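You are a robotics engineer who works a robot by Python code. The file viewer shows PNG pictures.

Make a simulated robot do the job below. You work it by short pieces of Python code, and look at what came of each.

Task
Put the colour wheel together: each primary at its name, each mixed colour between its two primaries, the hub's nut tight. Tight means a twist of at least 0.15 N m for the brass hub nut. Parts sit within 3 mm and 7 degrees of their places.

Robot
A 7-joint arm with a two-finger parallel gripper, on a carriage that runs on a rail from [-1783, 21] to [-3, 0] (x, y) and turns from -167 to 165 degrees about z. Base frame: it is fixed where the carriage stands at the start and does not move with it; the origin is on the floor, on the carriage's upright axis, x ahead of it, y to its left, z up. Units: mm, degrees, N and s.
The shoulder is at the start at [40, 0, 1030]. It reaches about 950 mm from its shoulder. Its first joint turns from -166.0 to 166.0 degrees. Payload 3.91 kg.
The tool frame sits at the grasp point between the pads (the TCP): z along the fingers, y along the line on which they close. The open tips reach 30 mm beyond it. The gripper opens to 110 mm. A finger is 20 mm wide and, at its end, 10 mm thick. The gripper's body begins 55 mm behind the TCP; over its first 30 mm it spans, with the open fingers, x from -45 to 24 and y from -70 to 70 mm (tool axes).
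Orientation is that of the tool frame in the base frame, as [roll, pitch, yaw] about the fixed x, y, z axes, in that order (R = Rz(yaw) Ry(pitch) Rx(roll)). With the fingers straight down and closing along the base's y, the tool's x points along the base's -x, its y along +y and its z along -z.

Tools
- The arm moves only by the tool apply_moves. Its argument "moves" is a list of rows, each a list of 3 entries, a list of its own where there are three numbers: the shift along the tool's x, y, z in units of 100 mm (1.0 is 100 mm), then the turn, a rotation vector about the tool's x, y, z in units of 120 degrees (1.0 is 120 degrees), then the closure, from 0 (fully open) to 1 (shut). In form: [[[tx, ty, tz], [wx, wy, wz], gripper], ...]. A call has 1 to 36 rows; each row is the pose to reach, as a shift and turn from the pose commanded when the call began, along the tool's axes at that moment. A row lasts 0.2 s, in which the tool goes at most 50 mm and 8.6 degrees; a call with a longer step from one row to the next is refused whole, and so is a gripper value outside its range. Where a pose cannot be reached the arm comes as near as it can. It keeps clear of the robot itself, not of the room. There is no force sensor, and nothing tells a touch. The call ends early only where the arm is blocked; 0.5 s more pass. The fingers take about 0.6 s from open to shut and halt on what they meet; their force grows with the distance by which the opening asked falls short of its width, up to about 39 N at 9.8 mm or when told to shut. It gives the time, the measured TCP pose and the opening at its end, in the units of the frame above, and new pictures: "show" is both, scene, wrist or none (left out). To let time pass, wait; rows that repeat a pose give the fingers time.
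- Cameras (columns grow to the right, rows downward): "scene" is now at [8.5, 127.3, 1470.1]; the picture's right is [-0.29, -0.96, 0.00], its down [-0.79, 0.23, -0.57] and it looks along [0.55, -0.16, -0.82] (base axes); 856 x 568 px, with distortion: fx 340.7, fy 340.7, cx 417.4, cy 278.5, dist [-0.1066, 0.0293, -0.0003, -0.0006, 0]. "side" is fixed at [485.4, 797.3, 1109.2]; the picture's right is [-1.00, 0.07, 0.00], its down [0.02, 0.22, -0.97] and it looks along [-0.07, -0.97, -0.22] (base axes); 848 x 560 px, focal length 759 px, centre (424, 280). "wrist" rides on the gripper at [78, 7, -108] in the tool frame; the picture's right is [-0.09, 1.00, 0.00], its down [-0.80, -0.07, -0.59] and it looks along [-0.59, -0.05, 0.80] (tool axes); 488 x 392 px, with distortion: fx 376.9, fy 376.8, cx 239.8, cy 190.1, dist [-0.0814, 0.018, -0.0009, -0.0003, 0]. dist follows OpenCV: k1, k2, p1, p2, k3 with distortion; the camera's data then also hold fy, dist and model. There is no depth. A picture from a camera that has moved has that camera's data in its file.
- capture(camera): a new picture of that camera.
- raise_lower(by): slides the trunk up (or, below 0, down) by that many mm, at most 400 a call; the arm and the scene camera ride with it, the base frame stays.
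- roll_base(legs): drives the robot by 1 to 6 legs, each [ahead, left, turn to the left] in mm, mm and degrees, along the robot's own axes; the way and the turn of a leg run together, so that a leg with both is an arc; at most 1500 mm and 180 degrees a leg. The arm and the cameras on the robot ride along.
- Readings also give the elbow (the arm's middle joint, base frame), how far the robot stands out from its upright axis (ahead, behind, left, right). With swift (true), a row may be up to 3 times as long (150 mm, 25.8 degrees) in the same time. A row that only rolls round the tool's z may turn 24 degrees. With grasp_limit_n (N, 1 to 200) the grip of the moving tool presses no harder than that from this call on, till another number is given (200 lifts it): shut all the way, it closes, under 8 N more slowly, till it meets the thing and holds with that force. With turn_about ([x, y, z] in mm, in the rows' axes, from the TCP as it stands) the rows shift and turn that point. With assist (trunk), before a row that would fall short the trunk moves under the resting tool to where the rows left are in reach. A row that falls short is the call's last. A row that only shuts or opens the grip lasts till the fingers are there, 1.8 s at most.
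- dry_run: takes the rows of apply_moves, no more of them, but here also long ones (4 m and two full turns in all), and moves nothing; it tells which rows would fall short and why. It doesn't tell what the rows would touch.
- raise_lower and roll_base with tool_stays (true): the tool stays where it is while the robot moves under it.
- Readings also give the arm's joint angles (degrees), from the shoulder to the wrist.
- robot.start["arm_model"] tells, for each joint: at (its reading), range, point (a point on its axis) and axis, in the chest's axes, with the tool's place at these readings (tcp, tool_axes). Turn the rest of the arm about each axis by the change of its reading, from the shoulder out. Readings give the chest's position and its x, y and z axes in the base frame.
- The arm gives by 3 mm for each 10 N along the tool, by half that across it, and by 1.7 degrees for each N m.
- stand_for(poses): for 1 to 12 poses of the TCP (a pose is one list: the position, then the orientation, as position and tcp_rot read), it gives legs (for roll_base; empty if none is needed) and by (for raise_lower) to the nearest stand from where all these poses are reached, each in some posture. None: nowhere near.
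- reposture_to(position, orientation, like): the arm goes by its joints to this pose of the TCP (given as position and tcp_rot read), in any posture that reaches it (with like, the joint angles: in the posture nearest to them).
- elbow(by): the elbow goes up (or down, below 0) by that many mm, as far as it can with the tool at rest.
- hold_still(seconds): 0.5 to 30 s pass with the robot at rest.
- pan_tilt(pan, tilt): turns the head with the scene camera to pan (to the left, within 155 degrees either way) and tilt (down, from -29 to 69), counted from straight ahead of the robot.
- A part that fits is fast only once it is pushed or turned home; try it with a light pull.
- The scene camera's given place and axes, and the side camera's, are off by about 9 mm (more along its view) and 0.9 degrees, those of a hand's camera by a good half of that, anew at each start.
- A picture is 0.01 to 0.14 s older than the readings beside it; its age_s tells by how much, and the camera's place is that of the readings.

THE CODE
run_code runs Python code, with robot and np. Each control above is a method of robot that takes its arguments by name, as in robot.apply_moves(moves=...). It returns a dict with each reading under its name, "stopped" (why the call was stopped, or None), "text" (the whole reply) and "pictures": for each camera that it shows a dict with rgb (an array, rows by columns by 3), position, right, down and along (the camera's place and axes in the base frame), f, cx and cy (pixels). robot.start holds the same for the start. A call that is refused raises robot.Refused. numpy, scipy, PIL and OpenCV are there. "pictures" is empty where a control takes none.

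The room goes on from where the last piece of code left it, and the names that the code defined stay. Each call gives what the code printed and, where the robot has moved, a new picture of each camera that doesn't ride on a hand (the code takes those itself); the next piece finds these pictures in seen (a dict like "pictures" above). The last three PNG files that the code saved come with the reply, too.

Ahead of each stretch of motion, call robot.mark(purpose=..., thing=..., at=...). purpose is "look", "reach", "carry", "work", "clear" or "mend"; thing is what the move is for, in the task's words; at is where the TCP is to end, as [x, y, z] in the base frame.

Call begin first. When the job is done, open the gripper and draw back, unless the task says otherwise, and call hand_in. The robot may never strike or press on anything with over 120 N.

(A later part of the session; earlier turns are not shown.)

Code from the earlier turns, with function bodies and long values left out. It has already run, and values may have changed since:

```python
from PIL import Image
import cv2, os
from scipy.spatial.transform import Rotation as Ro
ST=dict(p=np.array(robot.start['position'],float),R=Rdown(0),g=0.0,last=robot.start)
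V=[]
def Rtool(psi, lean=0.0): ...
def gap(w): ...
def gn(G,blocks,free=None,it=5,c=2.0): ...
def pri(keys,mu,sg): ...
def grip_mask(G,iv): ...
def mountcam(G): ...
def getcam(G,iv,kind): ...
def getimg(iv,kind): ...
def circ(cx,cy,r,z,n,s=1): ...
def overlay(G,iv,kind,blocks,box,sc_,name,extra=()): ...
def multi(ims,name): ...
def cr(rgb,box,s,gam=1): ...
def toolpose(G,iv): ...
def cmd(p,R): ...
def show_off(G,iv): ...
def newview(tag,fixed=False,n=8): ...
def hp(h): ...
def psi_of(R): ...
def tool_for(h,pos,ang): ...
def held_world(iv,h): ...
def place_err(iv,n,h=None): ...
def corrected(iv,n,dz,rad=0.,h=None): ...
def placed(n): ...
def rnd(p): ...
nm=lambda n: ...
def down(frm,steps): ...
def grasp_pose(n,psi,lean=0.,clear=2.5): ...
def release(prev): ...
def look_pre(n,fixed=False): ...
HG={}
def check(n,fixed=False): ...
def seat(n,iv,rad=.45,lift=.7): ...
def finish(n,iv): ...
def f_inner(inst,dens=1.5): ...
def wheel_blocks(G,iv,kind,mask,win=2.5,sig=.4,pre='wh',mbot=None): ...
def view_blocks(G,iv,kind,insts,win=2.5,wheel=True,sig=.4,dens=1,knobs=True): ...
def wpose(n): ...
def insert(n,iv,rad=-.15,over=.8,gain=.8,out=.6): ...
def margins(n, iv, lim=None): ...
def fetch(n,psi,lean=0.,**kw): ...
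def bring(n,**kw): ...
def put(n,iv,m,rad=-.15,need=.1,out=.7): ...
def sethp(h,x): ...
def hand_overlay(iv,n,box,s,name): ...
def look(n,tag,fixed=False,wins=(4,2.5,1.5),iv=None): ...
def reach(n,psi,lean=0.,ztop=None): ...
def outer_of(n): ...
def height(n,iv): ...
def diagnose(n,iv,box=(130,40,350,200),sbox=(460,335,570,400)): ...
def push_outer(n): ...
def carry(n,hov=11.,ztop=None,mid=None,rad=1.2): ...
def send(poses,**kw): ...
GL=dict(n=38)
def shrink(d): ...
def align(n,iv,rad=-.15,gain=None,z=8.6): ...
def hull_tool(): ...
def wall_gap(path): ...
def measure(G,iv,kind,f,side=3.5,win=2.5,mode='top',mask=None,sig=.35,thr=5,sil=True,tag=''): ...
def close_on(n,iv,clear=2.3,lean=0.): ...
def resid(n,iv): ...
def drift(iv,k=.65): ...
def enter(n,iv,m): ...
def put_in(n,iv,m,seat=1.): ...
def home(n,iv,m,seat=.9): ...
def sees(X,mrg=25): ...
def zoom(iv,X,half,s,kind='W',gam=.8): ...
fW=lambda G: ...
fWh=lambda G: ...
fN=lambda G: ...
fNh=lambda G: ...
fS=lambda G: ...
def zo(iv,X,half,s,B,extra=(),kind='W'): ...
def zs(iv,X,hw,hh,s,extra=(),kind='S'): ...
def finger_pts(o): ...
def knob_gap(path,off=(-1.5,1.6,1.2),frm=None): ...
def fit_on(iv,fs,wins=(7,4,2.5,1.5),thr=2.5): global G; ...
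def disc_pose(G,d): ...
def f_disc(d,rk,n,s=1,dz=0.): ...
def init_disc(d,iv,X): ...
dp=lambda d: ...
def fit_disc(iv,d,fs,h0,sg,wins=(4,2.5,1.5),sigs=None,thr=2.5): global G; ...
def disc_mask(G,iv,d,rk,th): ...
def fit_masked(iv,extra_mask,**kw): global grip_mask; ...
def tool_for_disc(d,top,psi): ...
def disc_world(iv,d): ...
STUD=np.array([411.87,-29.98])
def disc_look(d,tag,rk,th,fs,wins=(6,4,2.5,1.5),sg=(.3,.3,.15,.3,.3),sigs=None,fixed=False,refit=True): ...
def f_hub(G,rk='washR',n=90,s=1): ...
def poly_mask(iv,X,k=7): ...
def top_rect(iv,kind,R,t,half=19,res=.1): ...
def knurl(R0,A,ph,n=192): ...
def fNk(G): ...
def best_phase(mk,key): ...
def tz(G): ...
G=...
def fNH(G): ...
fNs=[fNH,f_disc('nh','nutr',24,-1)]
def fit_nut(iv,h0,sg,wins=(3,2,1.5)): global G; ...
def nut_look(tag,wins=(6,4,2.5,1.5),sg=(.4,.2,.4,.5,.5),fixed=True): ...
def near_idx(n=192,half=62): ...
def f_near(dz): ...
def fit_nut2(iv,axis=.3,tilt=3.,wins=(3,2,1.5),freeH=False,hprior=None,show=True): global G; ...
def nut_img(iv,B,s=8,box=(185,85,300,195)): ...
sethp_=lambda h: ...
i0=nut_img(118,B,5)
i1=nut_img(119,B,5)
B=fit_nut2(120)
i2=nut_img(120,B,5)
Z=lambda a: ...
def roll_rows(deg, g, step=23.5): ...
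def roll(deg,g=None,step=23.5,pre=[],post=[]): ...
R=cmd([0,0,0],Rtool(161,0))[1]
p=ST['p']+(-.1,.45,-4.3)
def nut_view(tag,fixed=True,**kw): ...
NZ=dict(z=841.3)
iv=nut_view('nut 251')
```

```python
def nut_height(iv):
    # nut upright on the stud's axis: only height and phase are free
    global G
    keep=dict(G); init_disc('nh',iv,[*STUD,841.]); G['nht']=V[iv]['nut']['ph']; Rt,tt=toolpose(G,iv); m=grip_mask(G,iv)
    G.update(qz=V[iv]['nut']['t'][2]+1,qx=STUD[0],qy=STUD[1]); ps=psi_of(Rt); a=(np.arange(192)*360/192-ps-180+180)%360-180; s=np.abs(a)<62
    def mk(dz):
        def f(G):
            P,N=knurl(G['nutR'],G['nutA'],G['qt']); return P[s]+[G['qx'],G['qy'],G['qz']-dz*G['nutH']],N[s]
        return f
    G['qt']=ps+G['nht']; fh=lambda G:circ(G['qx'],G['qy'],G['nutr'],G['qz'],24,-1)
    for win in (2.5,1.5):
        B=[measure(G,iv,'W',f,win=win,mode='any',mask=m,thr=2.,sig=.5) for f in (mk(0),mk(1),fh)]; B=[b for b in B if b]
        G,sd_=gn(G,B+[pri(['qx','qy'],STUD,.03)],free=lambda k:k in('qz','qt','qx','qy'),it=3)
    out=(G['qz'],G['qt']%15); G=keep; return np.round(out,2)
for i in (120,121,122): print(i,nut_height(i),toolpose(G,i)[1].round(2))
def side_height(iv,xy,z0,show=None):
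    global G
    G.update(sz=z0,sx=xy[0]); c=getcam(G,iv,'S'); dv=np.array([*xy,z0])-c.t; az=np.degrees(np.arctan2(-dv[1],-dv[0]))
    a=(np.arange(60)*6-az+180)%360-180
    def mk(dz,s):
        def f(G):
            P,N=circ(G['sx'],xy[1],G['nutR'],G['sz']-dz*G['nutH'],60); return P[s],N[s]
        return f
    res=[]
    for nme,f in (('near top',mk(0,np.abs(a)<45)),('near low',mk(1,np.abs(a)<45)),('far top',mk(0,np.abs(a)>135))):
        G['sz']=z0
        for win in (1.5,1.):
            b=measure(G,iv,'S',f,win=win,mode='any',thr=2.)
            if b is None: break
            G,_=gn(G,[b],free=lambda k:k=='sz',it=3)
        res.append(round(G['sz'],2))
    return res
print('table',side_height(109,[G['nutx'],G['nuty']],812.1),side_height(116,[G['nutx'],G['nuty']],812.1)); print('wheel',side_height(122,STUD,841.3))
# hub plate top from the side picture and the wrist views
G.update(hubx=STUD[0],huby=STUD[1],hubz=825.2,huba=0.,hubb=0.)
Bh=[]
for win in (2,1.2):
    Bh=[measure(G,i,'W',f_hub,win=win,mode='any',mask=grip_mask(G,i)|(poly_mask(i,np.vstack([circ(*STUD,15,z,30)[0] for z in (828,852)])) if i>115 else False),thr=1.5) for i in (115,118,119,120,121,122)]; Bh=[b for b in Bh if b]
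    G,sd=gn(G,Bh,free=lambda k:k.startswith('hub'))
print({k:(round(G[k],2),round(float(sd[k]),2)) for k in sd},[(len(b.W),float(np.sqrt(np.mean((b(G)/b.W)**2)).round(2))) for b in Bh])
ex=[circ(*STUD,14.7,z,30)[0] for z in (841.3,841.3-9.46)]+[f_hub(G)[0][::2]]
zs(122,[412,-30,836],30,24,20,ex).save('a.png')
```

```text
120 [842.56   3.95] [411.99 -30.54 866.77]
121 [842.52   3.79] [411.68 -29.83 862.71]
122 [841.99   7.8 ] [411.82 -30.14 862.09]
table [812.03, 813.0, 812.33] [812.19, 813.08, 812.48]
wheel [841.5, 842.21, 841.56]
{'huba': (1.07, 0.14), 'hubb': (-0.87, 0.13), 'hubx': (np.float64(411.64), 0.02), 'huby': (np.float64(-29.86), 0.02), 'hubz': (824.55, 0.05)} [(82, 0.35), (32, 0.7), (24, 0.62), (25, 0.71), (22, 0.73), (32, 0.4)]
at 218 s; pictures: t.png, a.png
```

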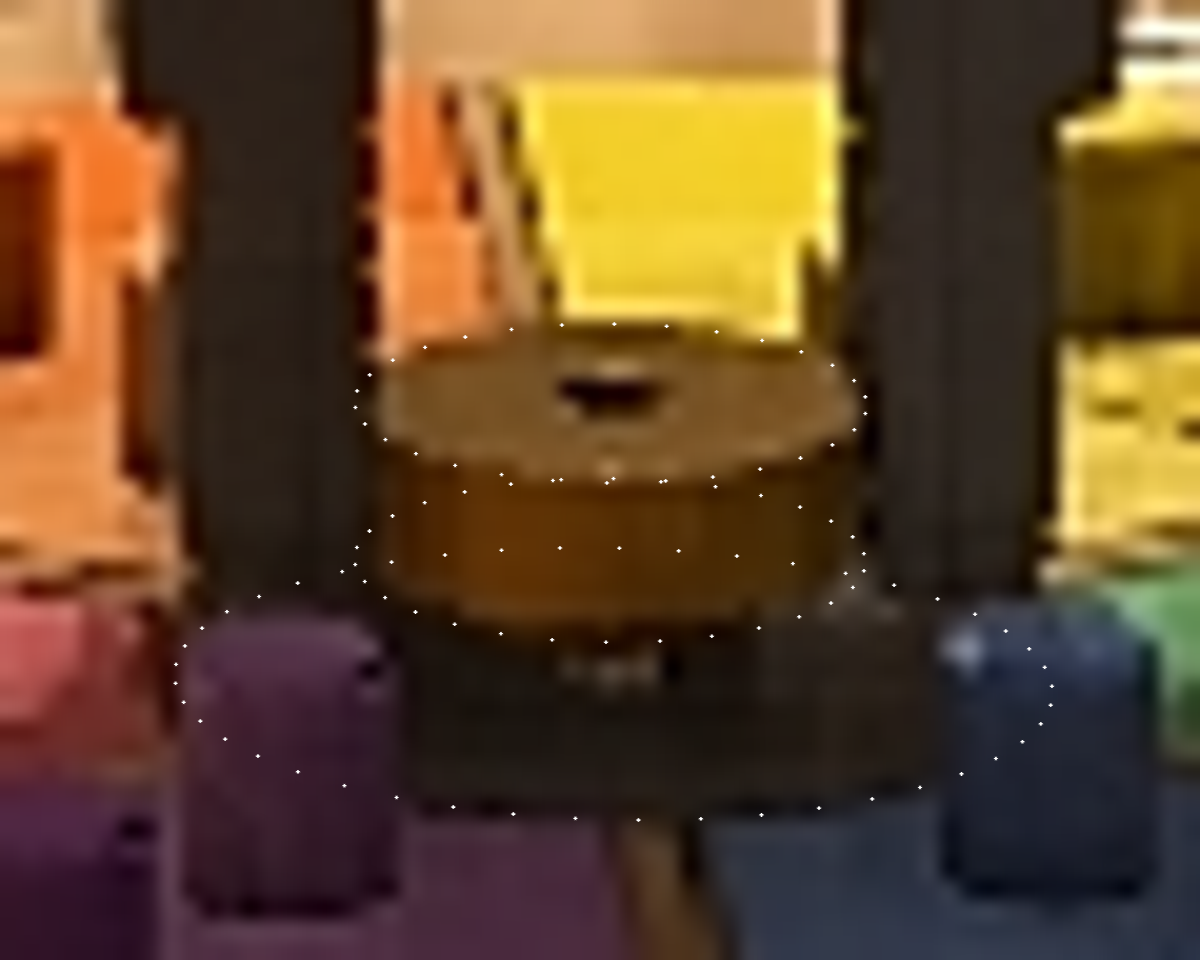

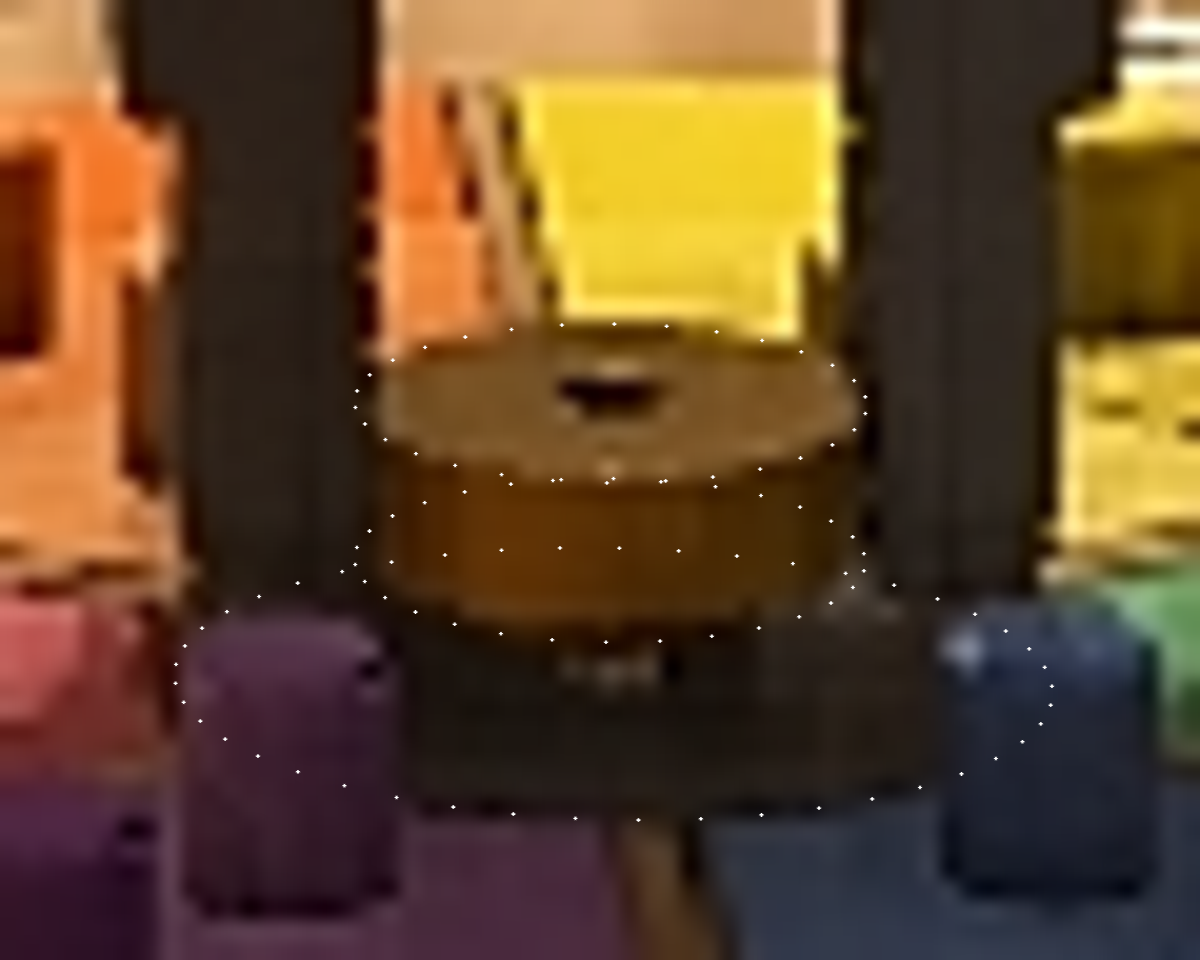

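```python
def rows_roll(frm,deg,g): 
    p,R,_=frm; return [(p,R@Z(a),g) for a in roll_rows(deg,g)]
rows=rows_roll((ST['p'],ST['R'],1.),79,1.)
p,R,_=rows[-1]; rows+=[(p,R,1.),(p,R,gap(36))]
rows+=rows_roll(rows[-1],-330,gap(36))
print(len(rows)); send(rows)
iv=nut_view('nut back1'); print(nut_height(iv))
multi([nut_img(iv,V[iv]['B'],7),zs(iv,[412,-30,836],30,24,16)],'a.png')
```

```text
23
t 222.8 at [412.5 -30.1 862.4] err [-0.83  1.75  1.4 ] [-0.13  0.04  0.15] open 35.2 q [14.2, 4.2, 10.0, 123.3, -1.1, 52.6, -164.7] chest [0.1, 0.1, 879.2] 
view 123 tool [412.21 -30.41 861.74] | vs reading [-0.29 -0.31 -0.66] [-0.02  0.   -0.04] | vs cmd [-1.12  1.44  0.73] [-0.15  0.04  0.11]
nut in tool [  1.31  -0.34 -21.89  -0.34   0.9 ] phase 7.37 H 9.46 sd [0.16 0.03 0.35 0.38 0.27] [(67, 0.19), (67, 0.19), (24, 0.24)]
  top [411.1  -29.72 839.85] tilt [-1.   0.1] psi 161.06 world phase 3.43
[841.68   3.36]
at 223 s; pictures: scene, side, t.png, a.png
```

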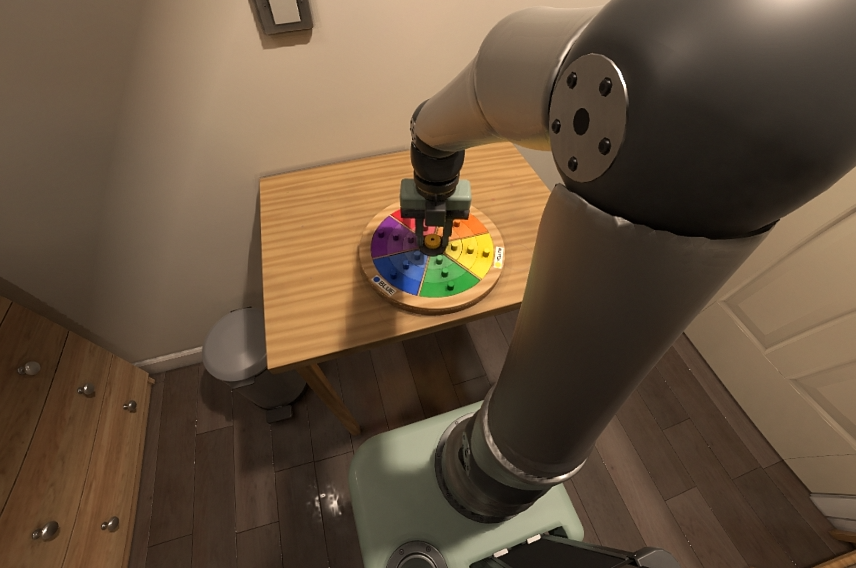

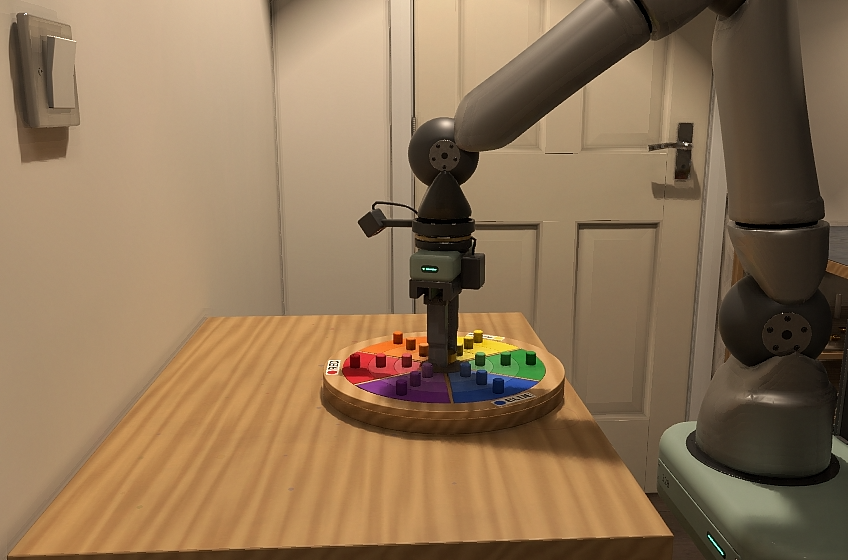

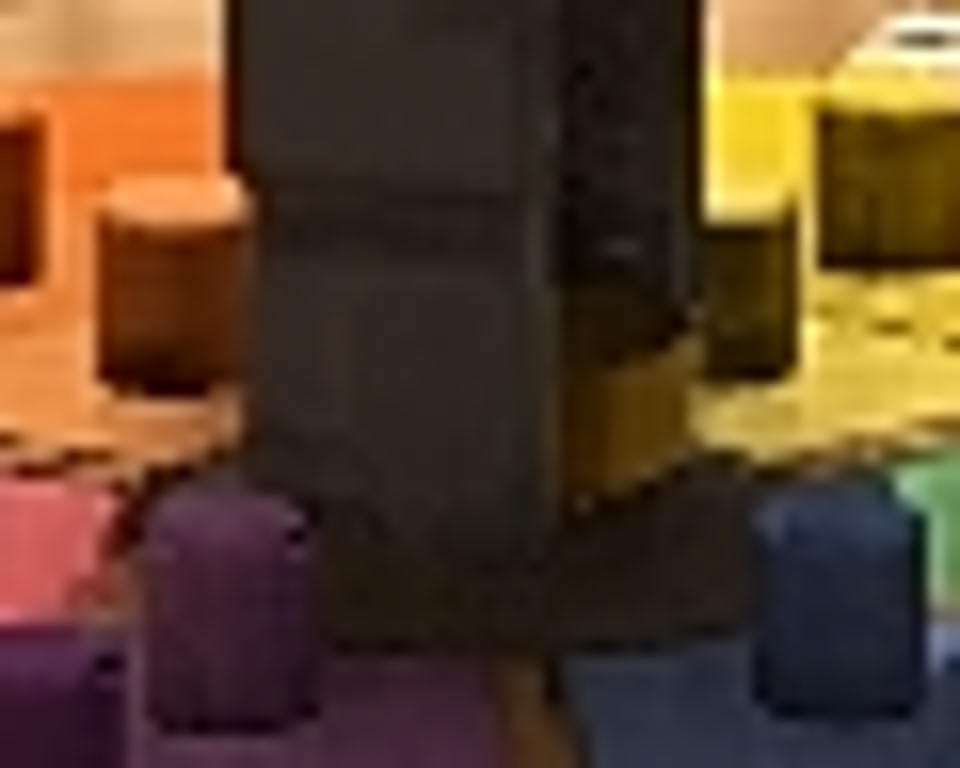

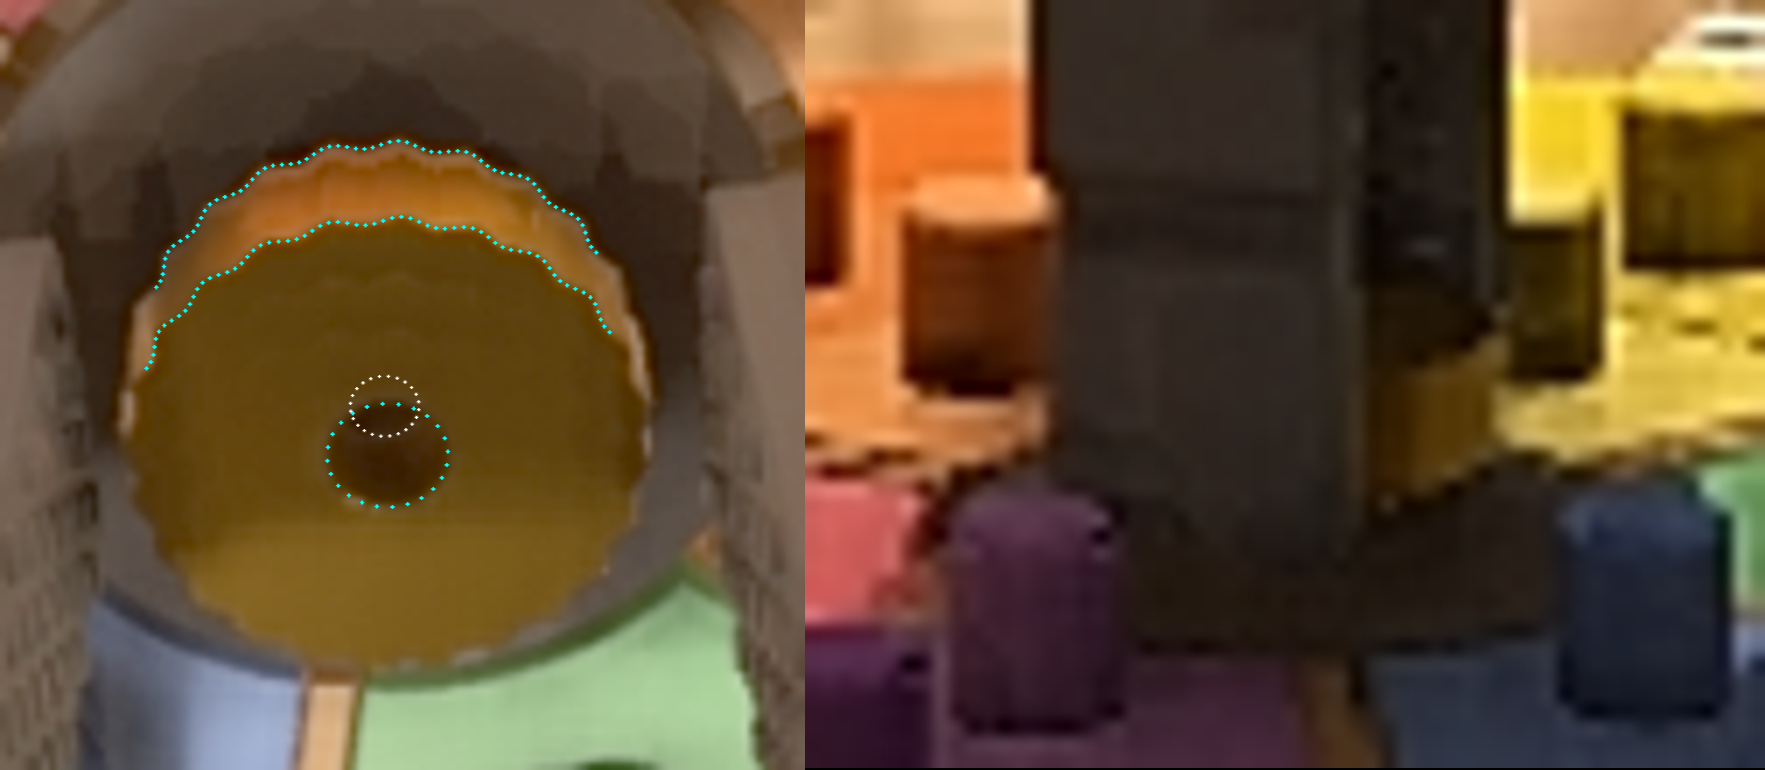

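```python
def stroke(deg=330,back=True,dz=.9):
    p,R=ST['p'],ST['R']; rows=[(p,R,1.),(p-(0,0,dz),R,1.)]; rows+=rows_roll(rows[-1],deg,1.)
    if back: p,R,_=rows[-1]; rows+=[(p,R,gap(36))]; rows+=rows_roll(rows[-1],-deg,gap(36))
    robot.mark(purpose='work',thing='brass hub nut',at=rnd(p+(-1.5,1.8,.8))); send(rows)
last=841.68
for k in (2,3):
    stroke(); NZ['z']-=.9
    iv=nut_view('nut back%d'%k); h=nut_height(iv); print('height',h,'step %.2f'%(last-h[0]))
    if not .6<last-h[0]<1.2: break
    last=h[0]
multi([nut_img(iv,V[iv]['B'],7),zs(iv,[412,-30,836],30,24,16)],'a.png')
```

```text
t 231.2 at [411.6 -28.7 860.6] err [-1.73  3.15  0.5 ] [ 0.06 -0.03  0.25] open 35.2 q [12.4, 4.1, 8.1, 123.6, -0.6, 52.2, -165.2] chest [0.2, 0.1, 879.2] 
view 124 tool [411.91 -29.59 860.58] | vs reading [ 0.31 -0.89 -0.02] [ 0.03 -0.09  0.06] | vs cmd [-1.42  2.26  0.48] [ 0.09 -0.12  0.31]
nut in tool [  0.71   0.44 -21.44   0.     0.69] phase 11.30 H 9.46 sd [0.16 0.03 0.35 0.38 0.27] [(66, 0.22), (67, 0.16), (24, 0.28)]
  top [411.18 -29.75 839.13] tilt [-0.9  0.1] psi 161.26 world phase 7.56
height [840.76   7.52] step 0.92
t 239.5 at [412.1 -29.9 861. ] err [-1.23  1.95  1.8 ] [ 0.16 -0.06  0.25] open 35.2 q [11.7, 4.2, 7.3, 123.6, -0.5, 52.1, -165.4] chest [0.1, 0.1, 879.2] 
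view 125 tool [412.23 -29.88 860.04] | vs reading [ 0.13  0.02 -0.96] [-0.02 -0.14  0.07] | vs cmd [-1.09  1.98  0.84] [ 0.13 -0.2   0.32]
nut in tool [  1.19   0.32 -21.85  -0.03   0.74] phase 9.81 H 9.46 sd [0.16 0.03 0.35 0.39 0.27] [(61, 0.25), (67, 0.17), (24, 0.18)]
  top [411.12 -29.75 838.19] tilt [-1.   0.1] psi 161.27 world phase 6.08
height [839.93   5.99] step 0.83
at 239 s; pictures: scene, side, t.png, a.png
```

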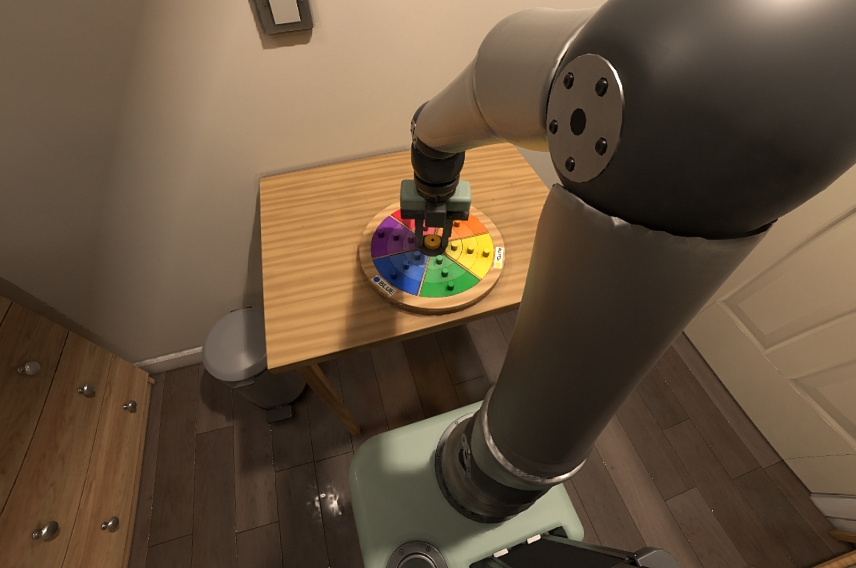

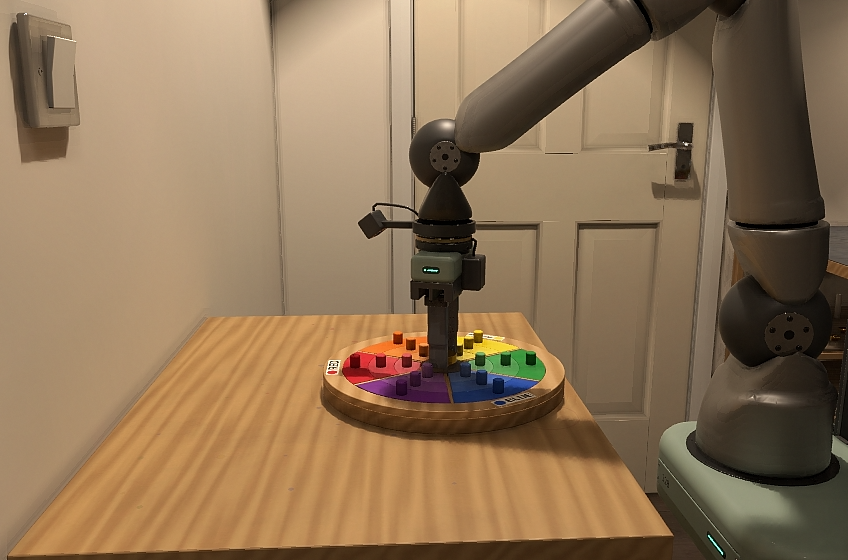

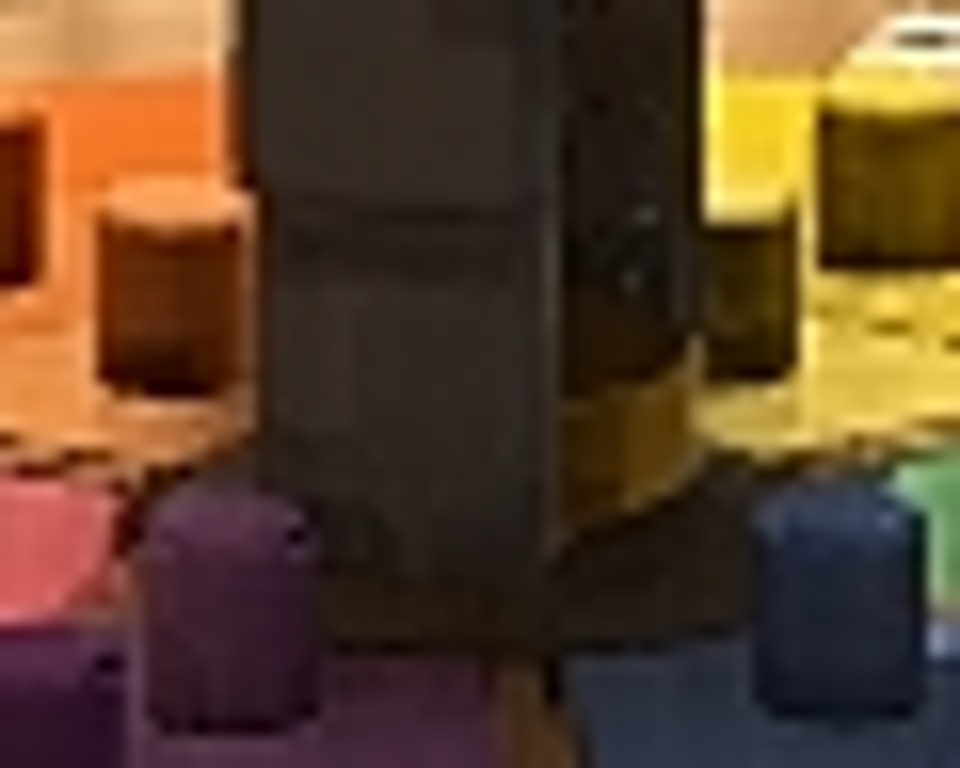

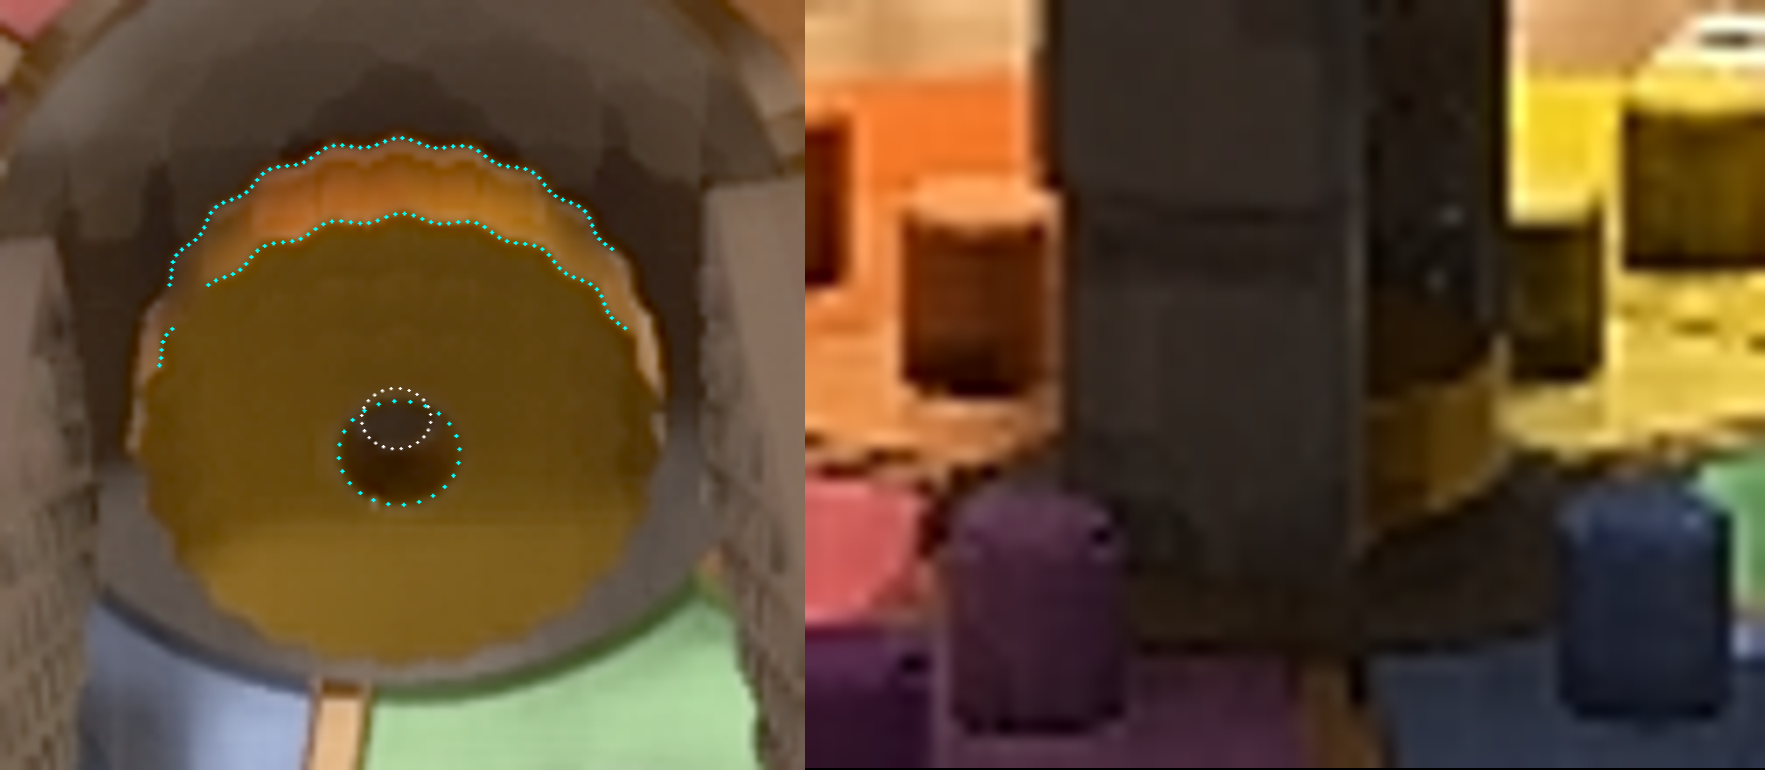

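```python
stroke(251,back=False); NZ['z']-=.7
iv=nut_view('nut 4a'); print(nut_height(iv),side_height(iv,STUD,838.7))
multi([nut_img(iv,V[iv]['B'],7),zs(iv,[412,-30,836],30,24,16)],'a.png')
```

```text
t 243.3 at [412.  -29.6 859.4] err [-1.33  2.25  1.1 ] [ 0.1  -0.2  -0.25] open 27.2 q [-0.3, 4.1, -5.0, 123.9, 0.6, 51.8, 85.3] chest [0.2, 0.2, 879.2] 
view 126 tool [411.76 -28.58 859.41] | vs reading [-0.24  1.02  0.01] [ 0.09 -0.02  0.17] | vs cmd [-1.57  3.27  1.11] [ 0.19 -0.22 -0.08]
nut in tool [  1.98   0.08 -21.2   -0.51  -0.56] phase 8.02 H 9.46 sd [0.18 0.04 0.38 0.52 0.29] [(49, 0.48), (55, 0.26), (24, 0.24)]
  top [411.95 -30.5  838.21] tilt [0.2 0.4] psi -90.13 world phase 7.89
[839.27   7.73] [838.91, 839.46, 839.0]
at 243 s; pictures: scene, side, t.png, a.png
```

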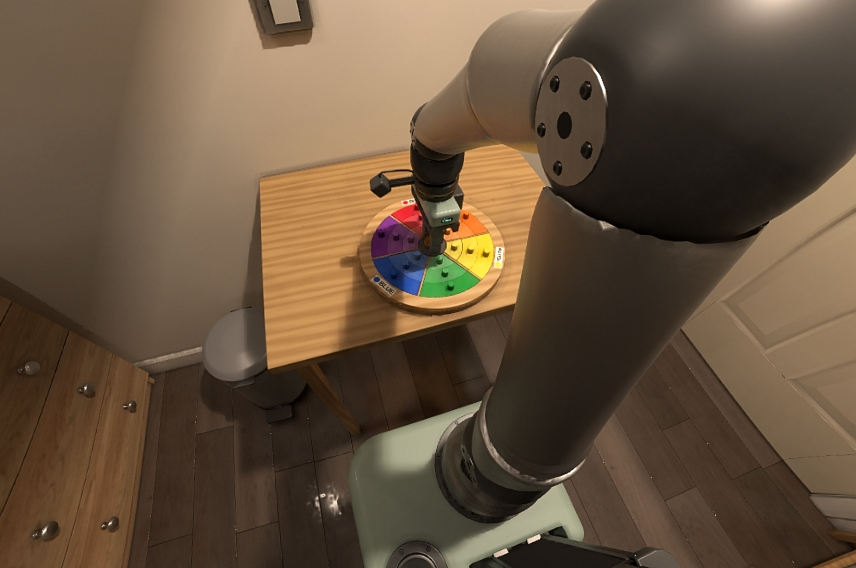

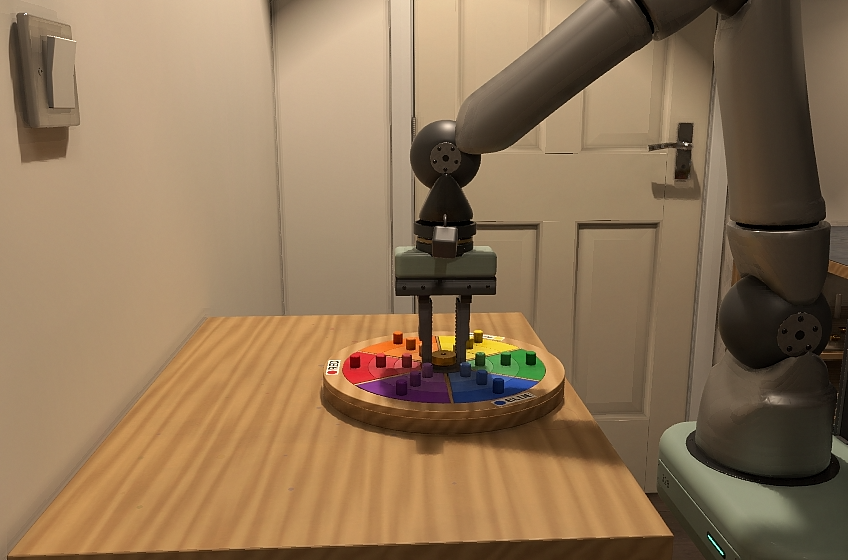

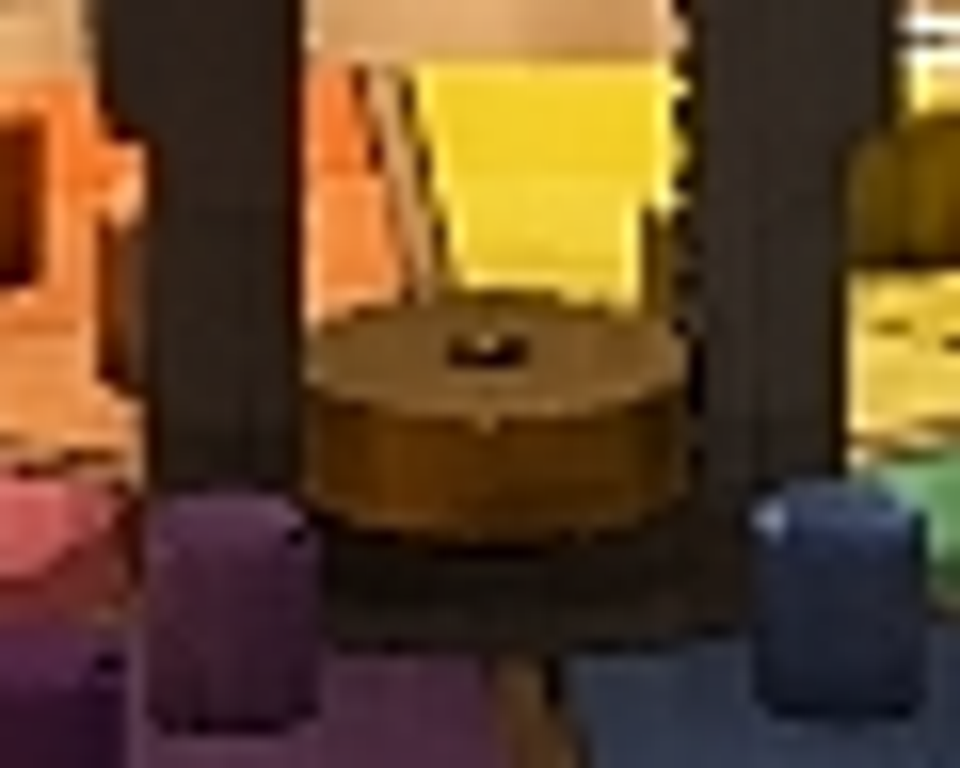

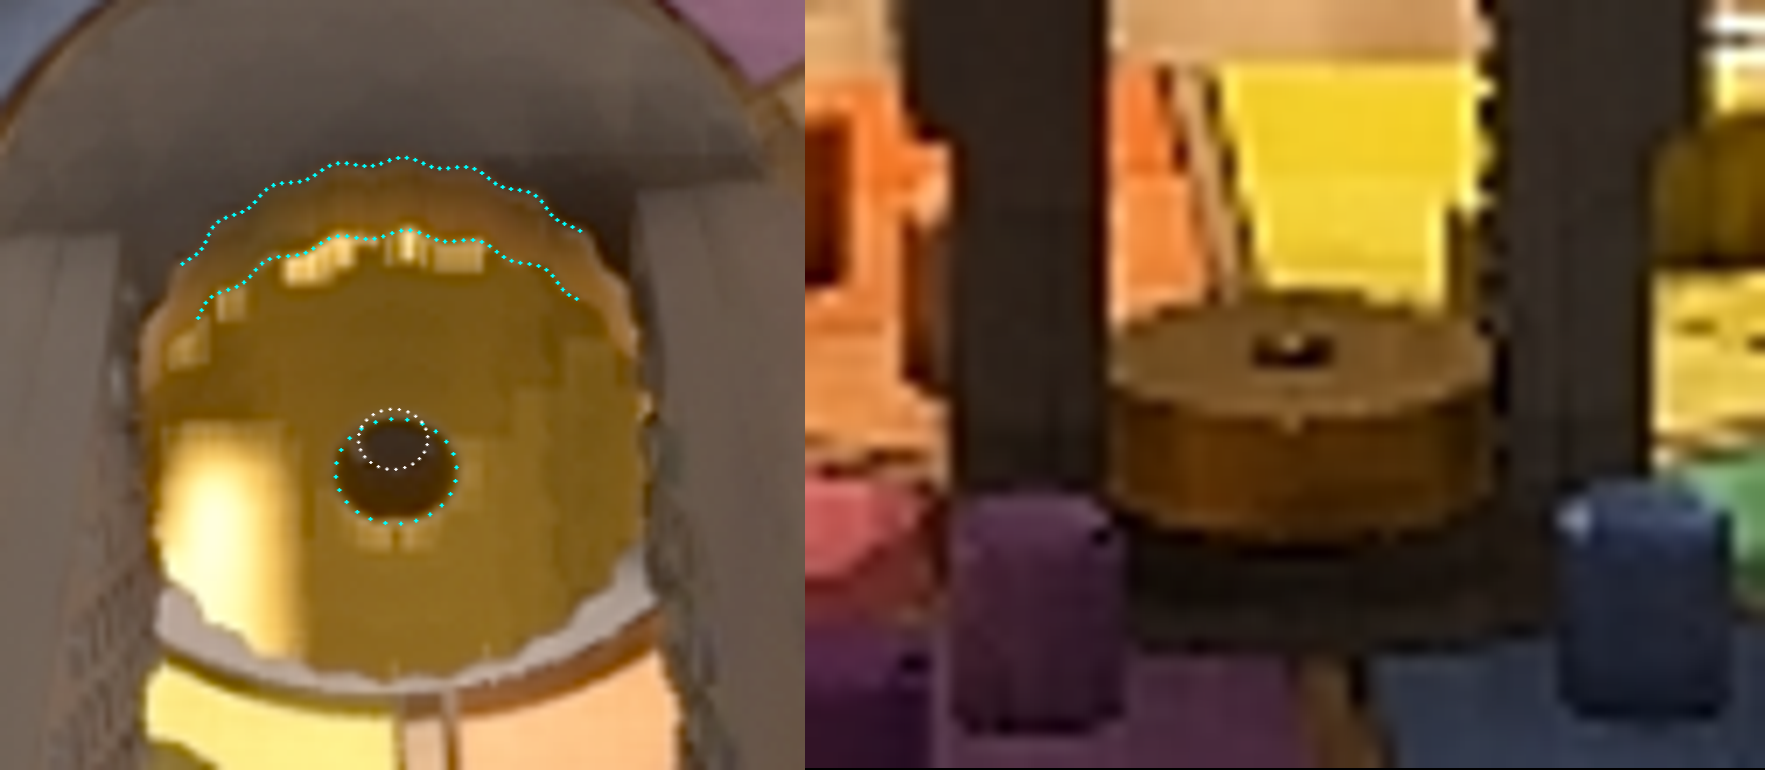

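```python
def yaw_err(iv):
    R_,_=toolpose(G,iv); v=V[iv]; e=Ro.from_matrix(R_@v['Rc'].T).as_rotvec(degrees=True)[2]; m=Ro.from_matrix(v['Rm']@v['Rc'].T).as_rotvec(degrees=True)[2]
    return round(e,2),round(m,2)
def status(tag,fixed=False):
    iv=nut_view(tag,fixed); print('>> height/world phase',nut_height(iv),'in-hand phase %.1f'%V[iv]['nut']['ph'],'opening',V[iv]['o'],'yaw err (vs wheel, reading)',yaw_err(iv)); return iv
roll(79); NZ['z']-=.2
iv=status('nut 4b')
ok=abs(V[iv]['nut']['ph']-8)<1.5 and V[iv]['o']<27.7 and abs(yaw_err(iv)[0])<.6
print(ok)
if ok:
    rows=[(ST['p'],ST['R'],gap(36))]; rows+=rows_roll(rows[-1],-330,gap(36)); send(rows)
    iv=status('nut back4')
nut_img(iv,V[iv]['B'],7).save('a.png')
```

```text
t 244.7 at [413.1 -29.8 859.8] err [-0.23  2.05  1.5 ] [ 0.06 -0.19 -0.05] open 27.2 q [-3.9, 4.2, -8.9, 123.8, 1.0, 51.6, 163.5] chest [0.3, 0.2, 879.2] 
view 127 tool [412.96 -29.81 858.97] | vs reading [-0.14 -0.01 -0.83] [ 0.15 -0.18  0.11] | vs cmd [-0.37  2.04  0.67] [ 0.2  -0.37  0.06]
nut in tool [  1.96   0.02 -21.42  -0.07  -0.1 ] phase 7.69 H 9.46 sd [0.18 0.04 0.38 0.53 0.29] [(45, 0.3), (55, 0.22), (24, 0.15)]
  top [411.22 -30.14 837.54] tilt [-0.4 -0.2] psi -168.99 world phase 3.71
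>> height/world phase [838.97   3.62] in-hand phase 7.7 opening 27.2 yaw err (vs wheel, reading) (np.float64(0.06), np.float64(-0.05))
True
t 248.8 at [411.7 -31.  859.3] err [-1.63  0.85  1.  ] [ 0.19  0.03 -0.05] open 36.5 q [11.3, 4.3, 6.8, 123.7, -0.4, 51.9, -165.2] chest [0.1, 0.1, 879.2] 
view 128 tool [412.05 -30.68 858.78] | vs reading [ 0.35  0.32 -0.52] [-0.01 -0.12  0.06] | vs cmd [-1.28  1.18  0.48] [ 0.18 -0.09  0.01]
nut in tool [  1.21  -0.55 -21.55   0.28   0.59] phase 7.45 H 9.46 sd [0.16 0.03 0.35 0.39 0.27] [(63, 0.35), (67, 0.2), (24, 0.25)]
  top [411.15 -29.7  837.24] tilt [-0.7  0.3] psi 160.96 world phase 3.42
>> height/world phase [838.94   3.31] in-hand phase 7.5 opening 36.5 yaw err (vs wheel, reading) (np.float64(0.01), np.float64(-0.05))
at 249 s; pictures: scene, side, a.png
```

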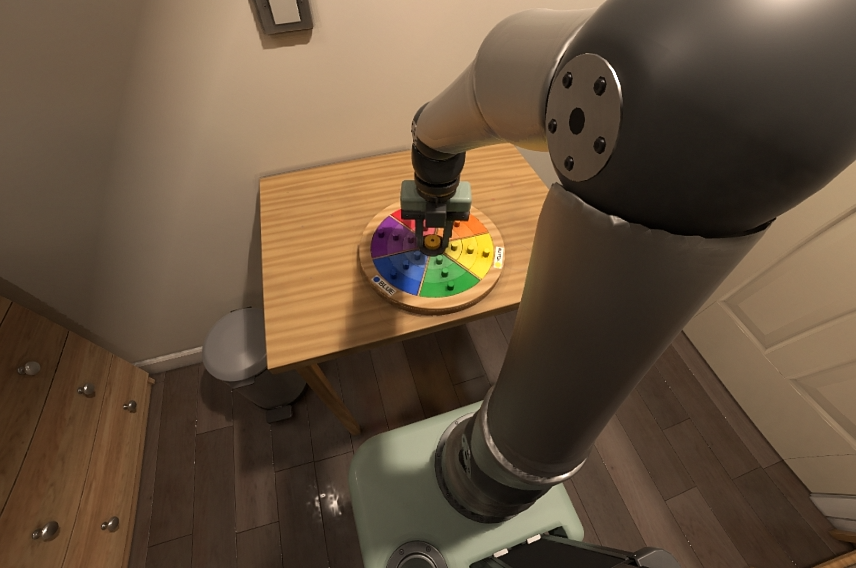

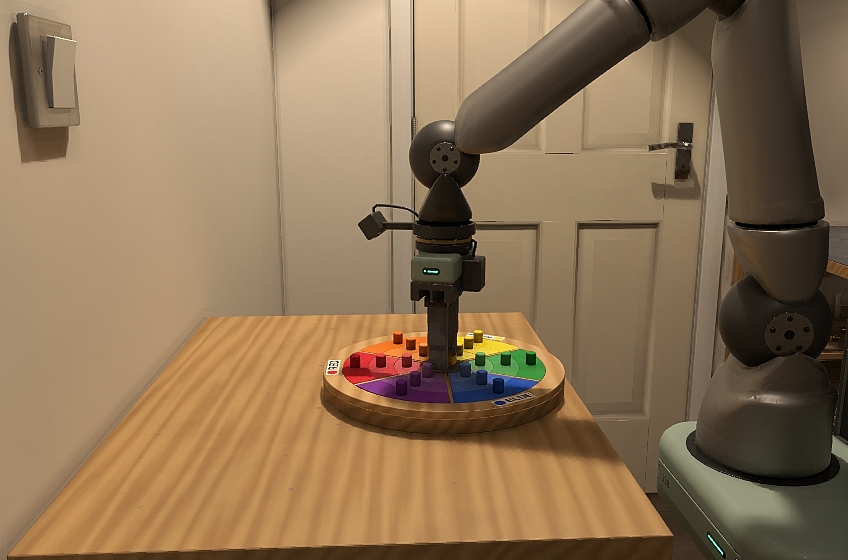

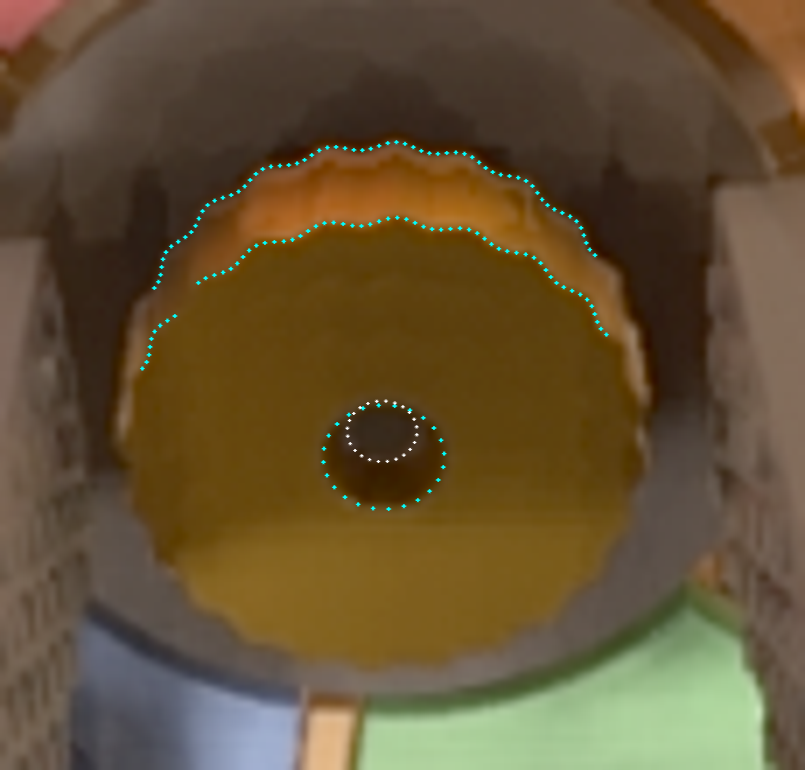

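```python
p,R=ST['p'],ST['R']; robot.mark(purpose='work',thing='brass hub nut',at=rnd(p+(-1.5,1.8,0)))
pre=[(p,R,1.),(p-(0,0,.6),R,1.)]; done=0
while done<=330-30:
    a=min(37.5,330-done); roll(a,g=1.,step=13,pre=pre); pre=[]; done+=a
    iv=status('nut 5_%d'%done)
    ye=yaw_err(iv)
    if not (abs(V[iv]['nut']['ph']-7.9)<1.2 and V[iv]['o']<27.65 and abs(ye[0])<.5): break
print('turned',done)
nut_img(iv,V[iv]['B'],7).save('a.png'); overlay(G,iv,'W',V[iv]['b'],(0,0,488,260),3,'b.png')
```

```text
t 250.8 at [411.6 -30.7 859.2] err [-1.73  1.15  1.5 ] [ 0.19 -0.01 -0.15] open 29.5 q [9.5, 4.2, 5.0, 123.8, -0.4, 51.8, -127.6] chest [0.1, 0.1, 879.2] 
view 129 tool [411.92 -30.26 858.89] | vs reading [ 0.32  0.44 -0.31] [-0.24 -0.17 -0.01] | vs cmd [-1.4   1.6   1.19] [-0.04 -0.18 -0.16]
nut in tool [ -0.03  -0.15 -20.31  -4.89   4.21] phase 6.02 H 9.46 sd [0.18 0.04 0.4  0.46 0.29] [(55, 0.42), (60, 0.63), (24, 0.71)]
  top [412.17 -30.22 838.58] tilt [-6.7  0.9] psi 123.29 world phase 9.31
>> height/world phase [838.92  10.58] in-hand phase 6.0 opening 29.5 yaw err (vs wheel, reading) (np.float64(-0.16), np.float64(-0.15))
turned 37.5
at 251 s; pictures: scene, side, a.png, b.png
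```

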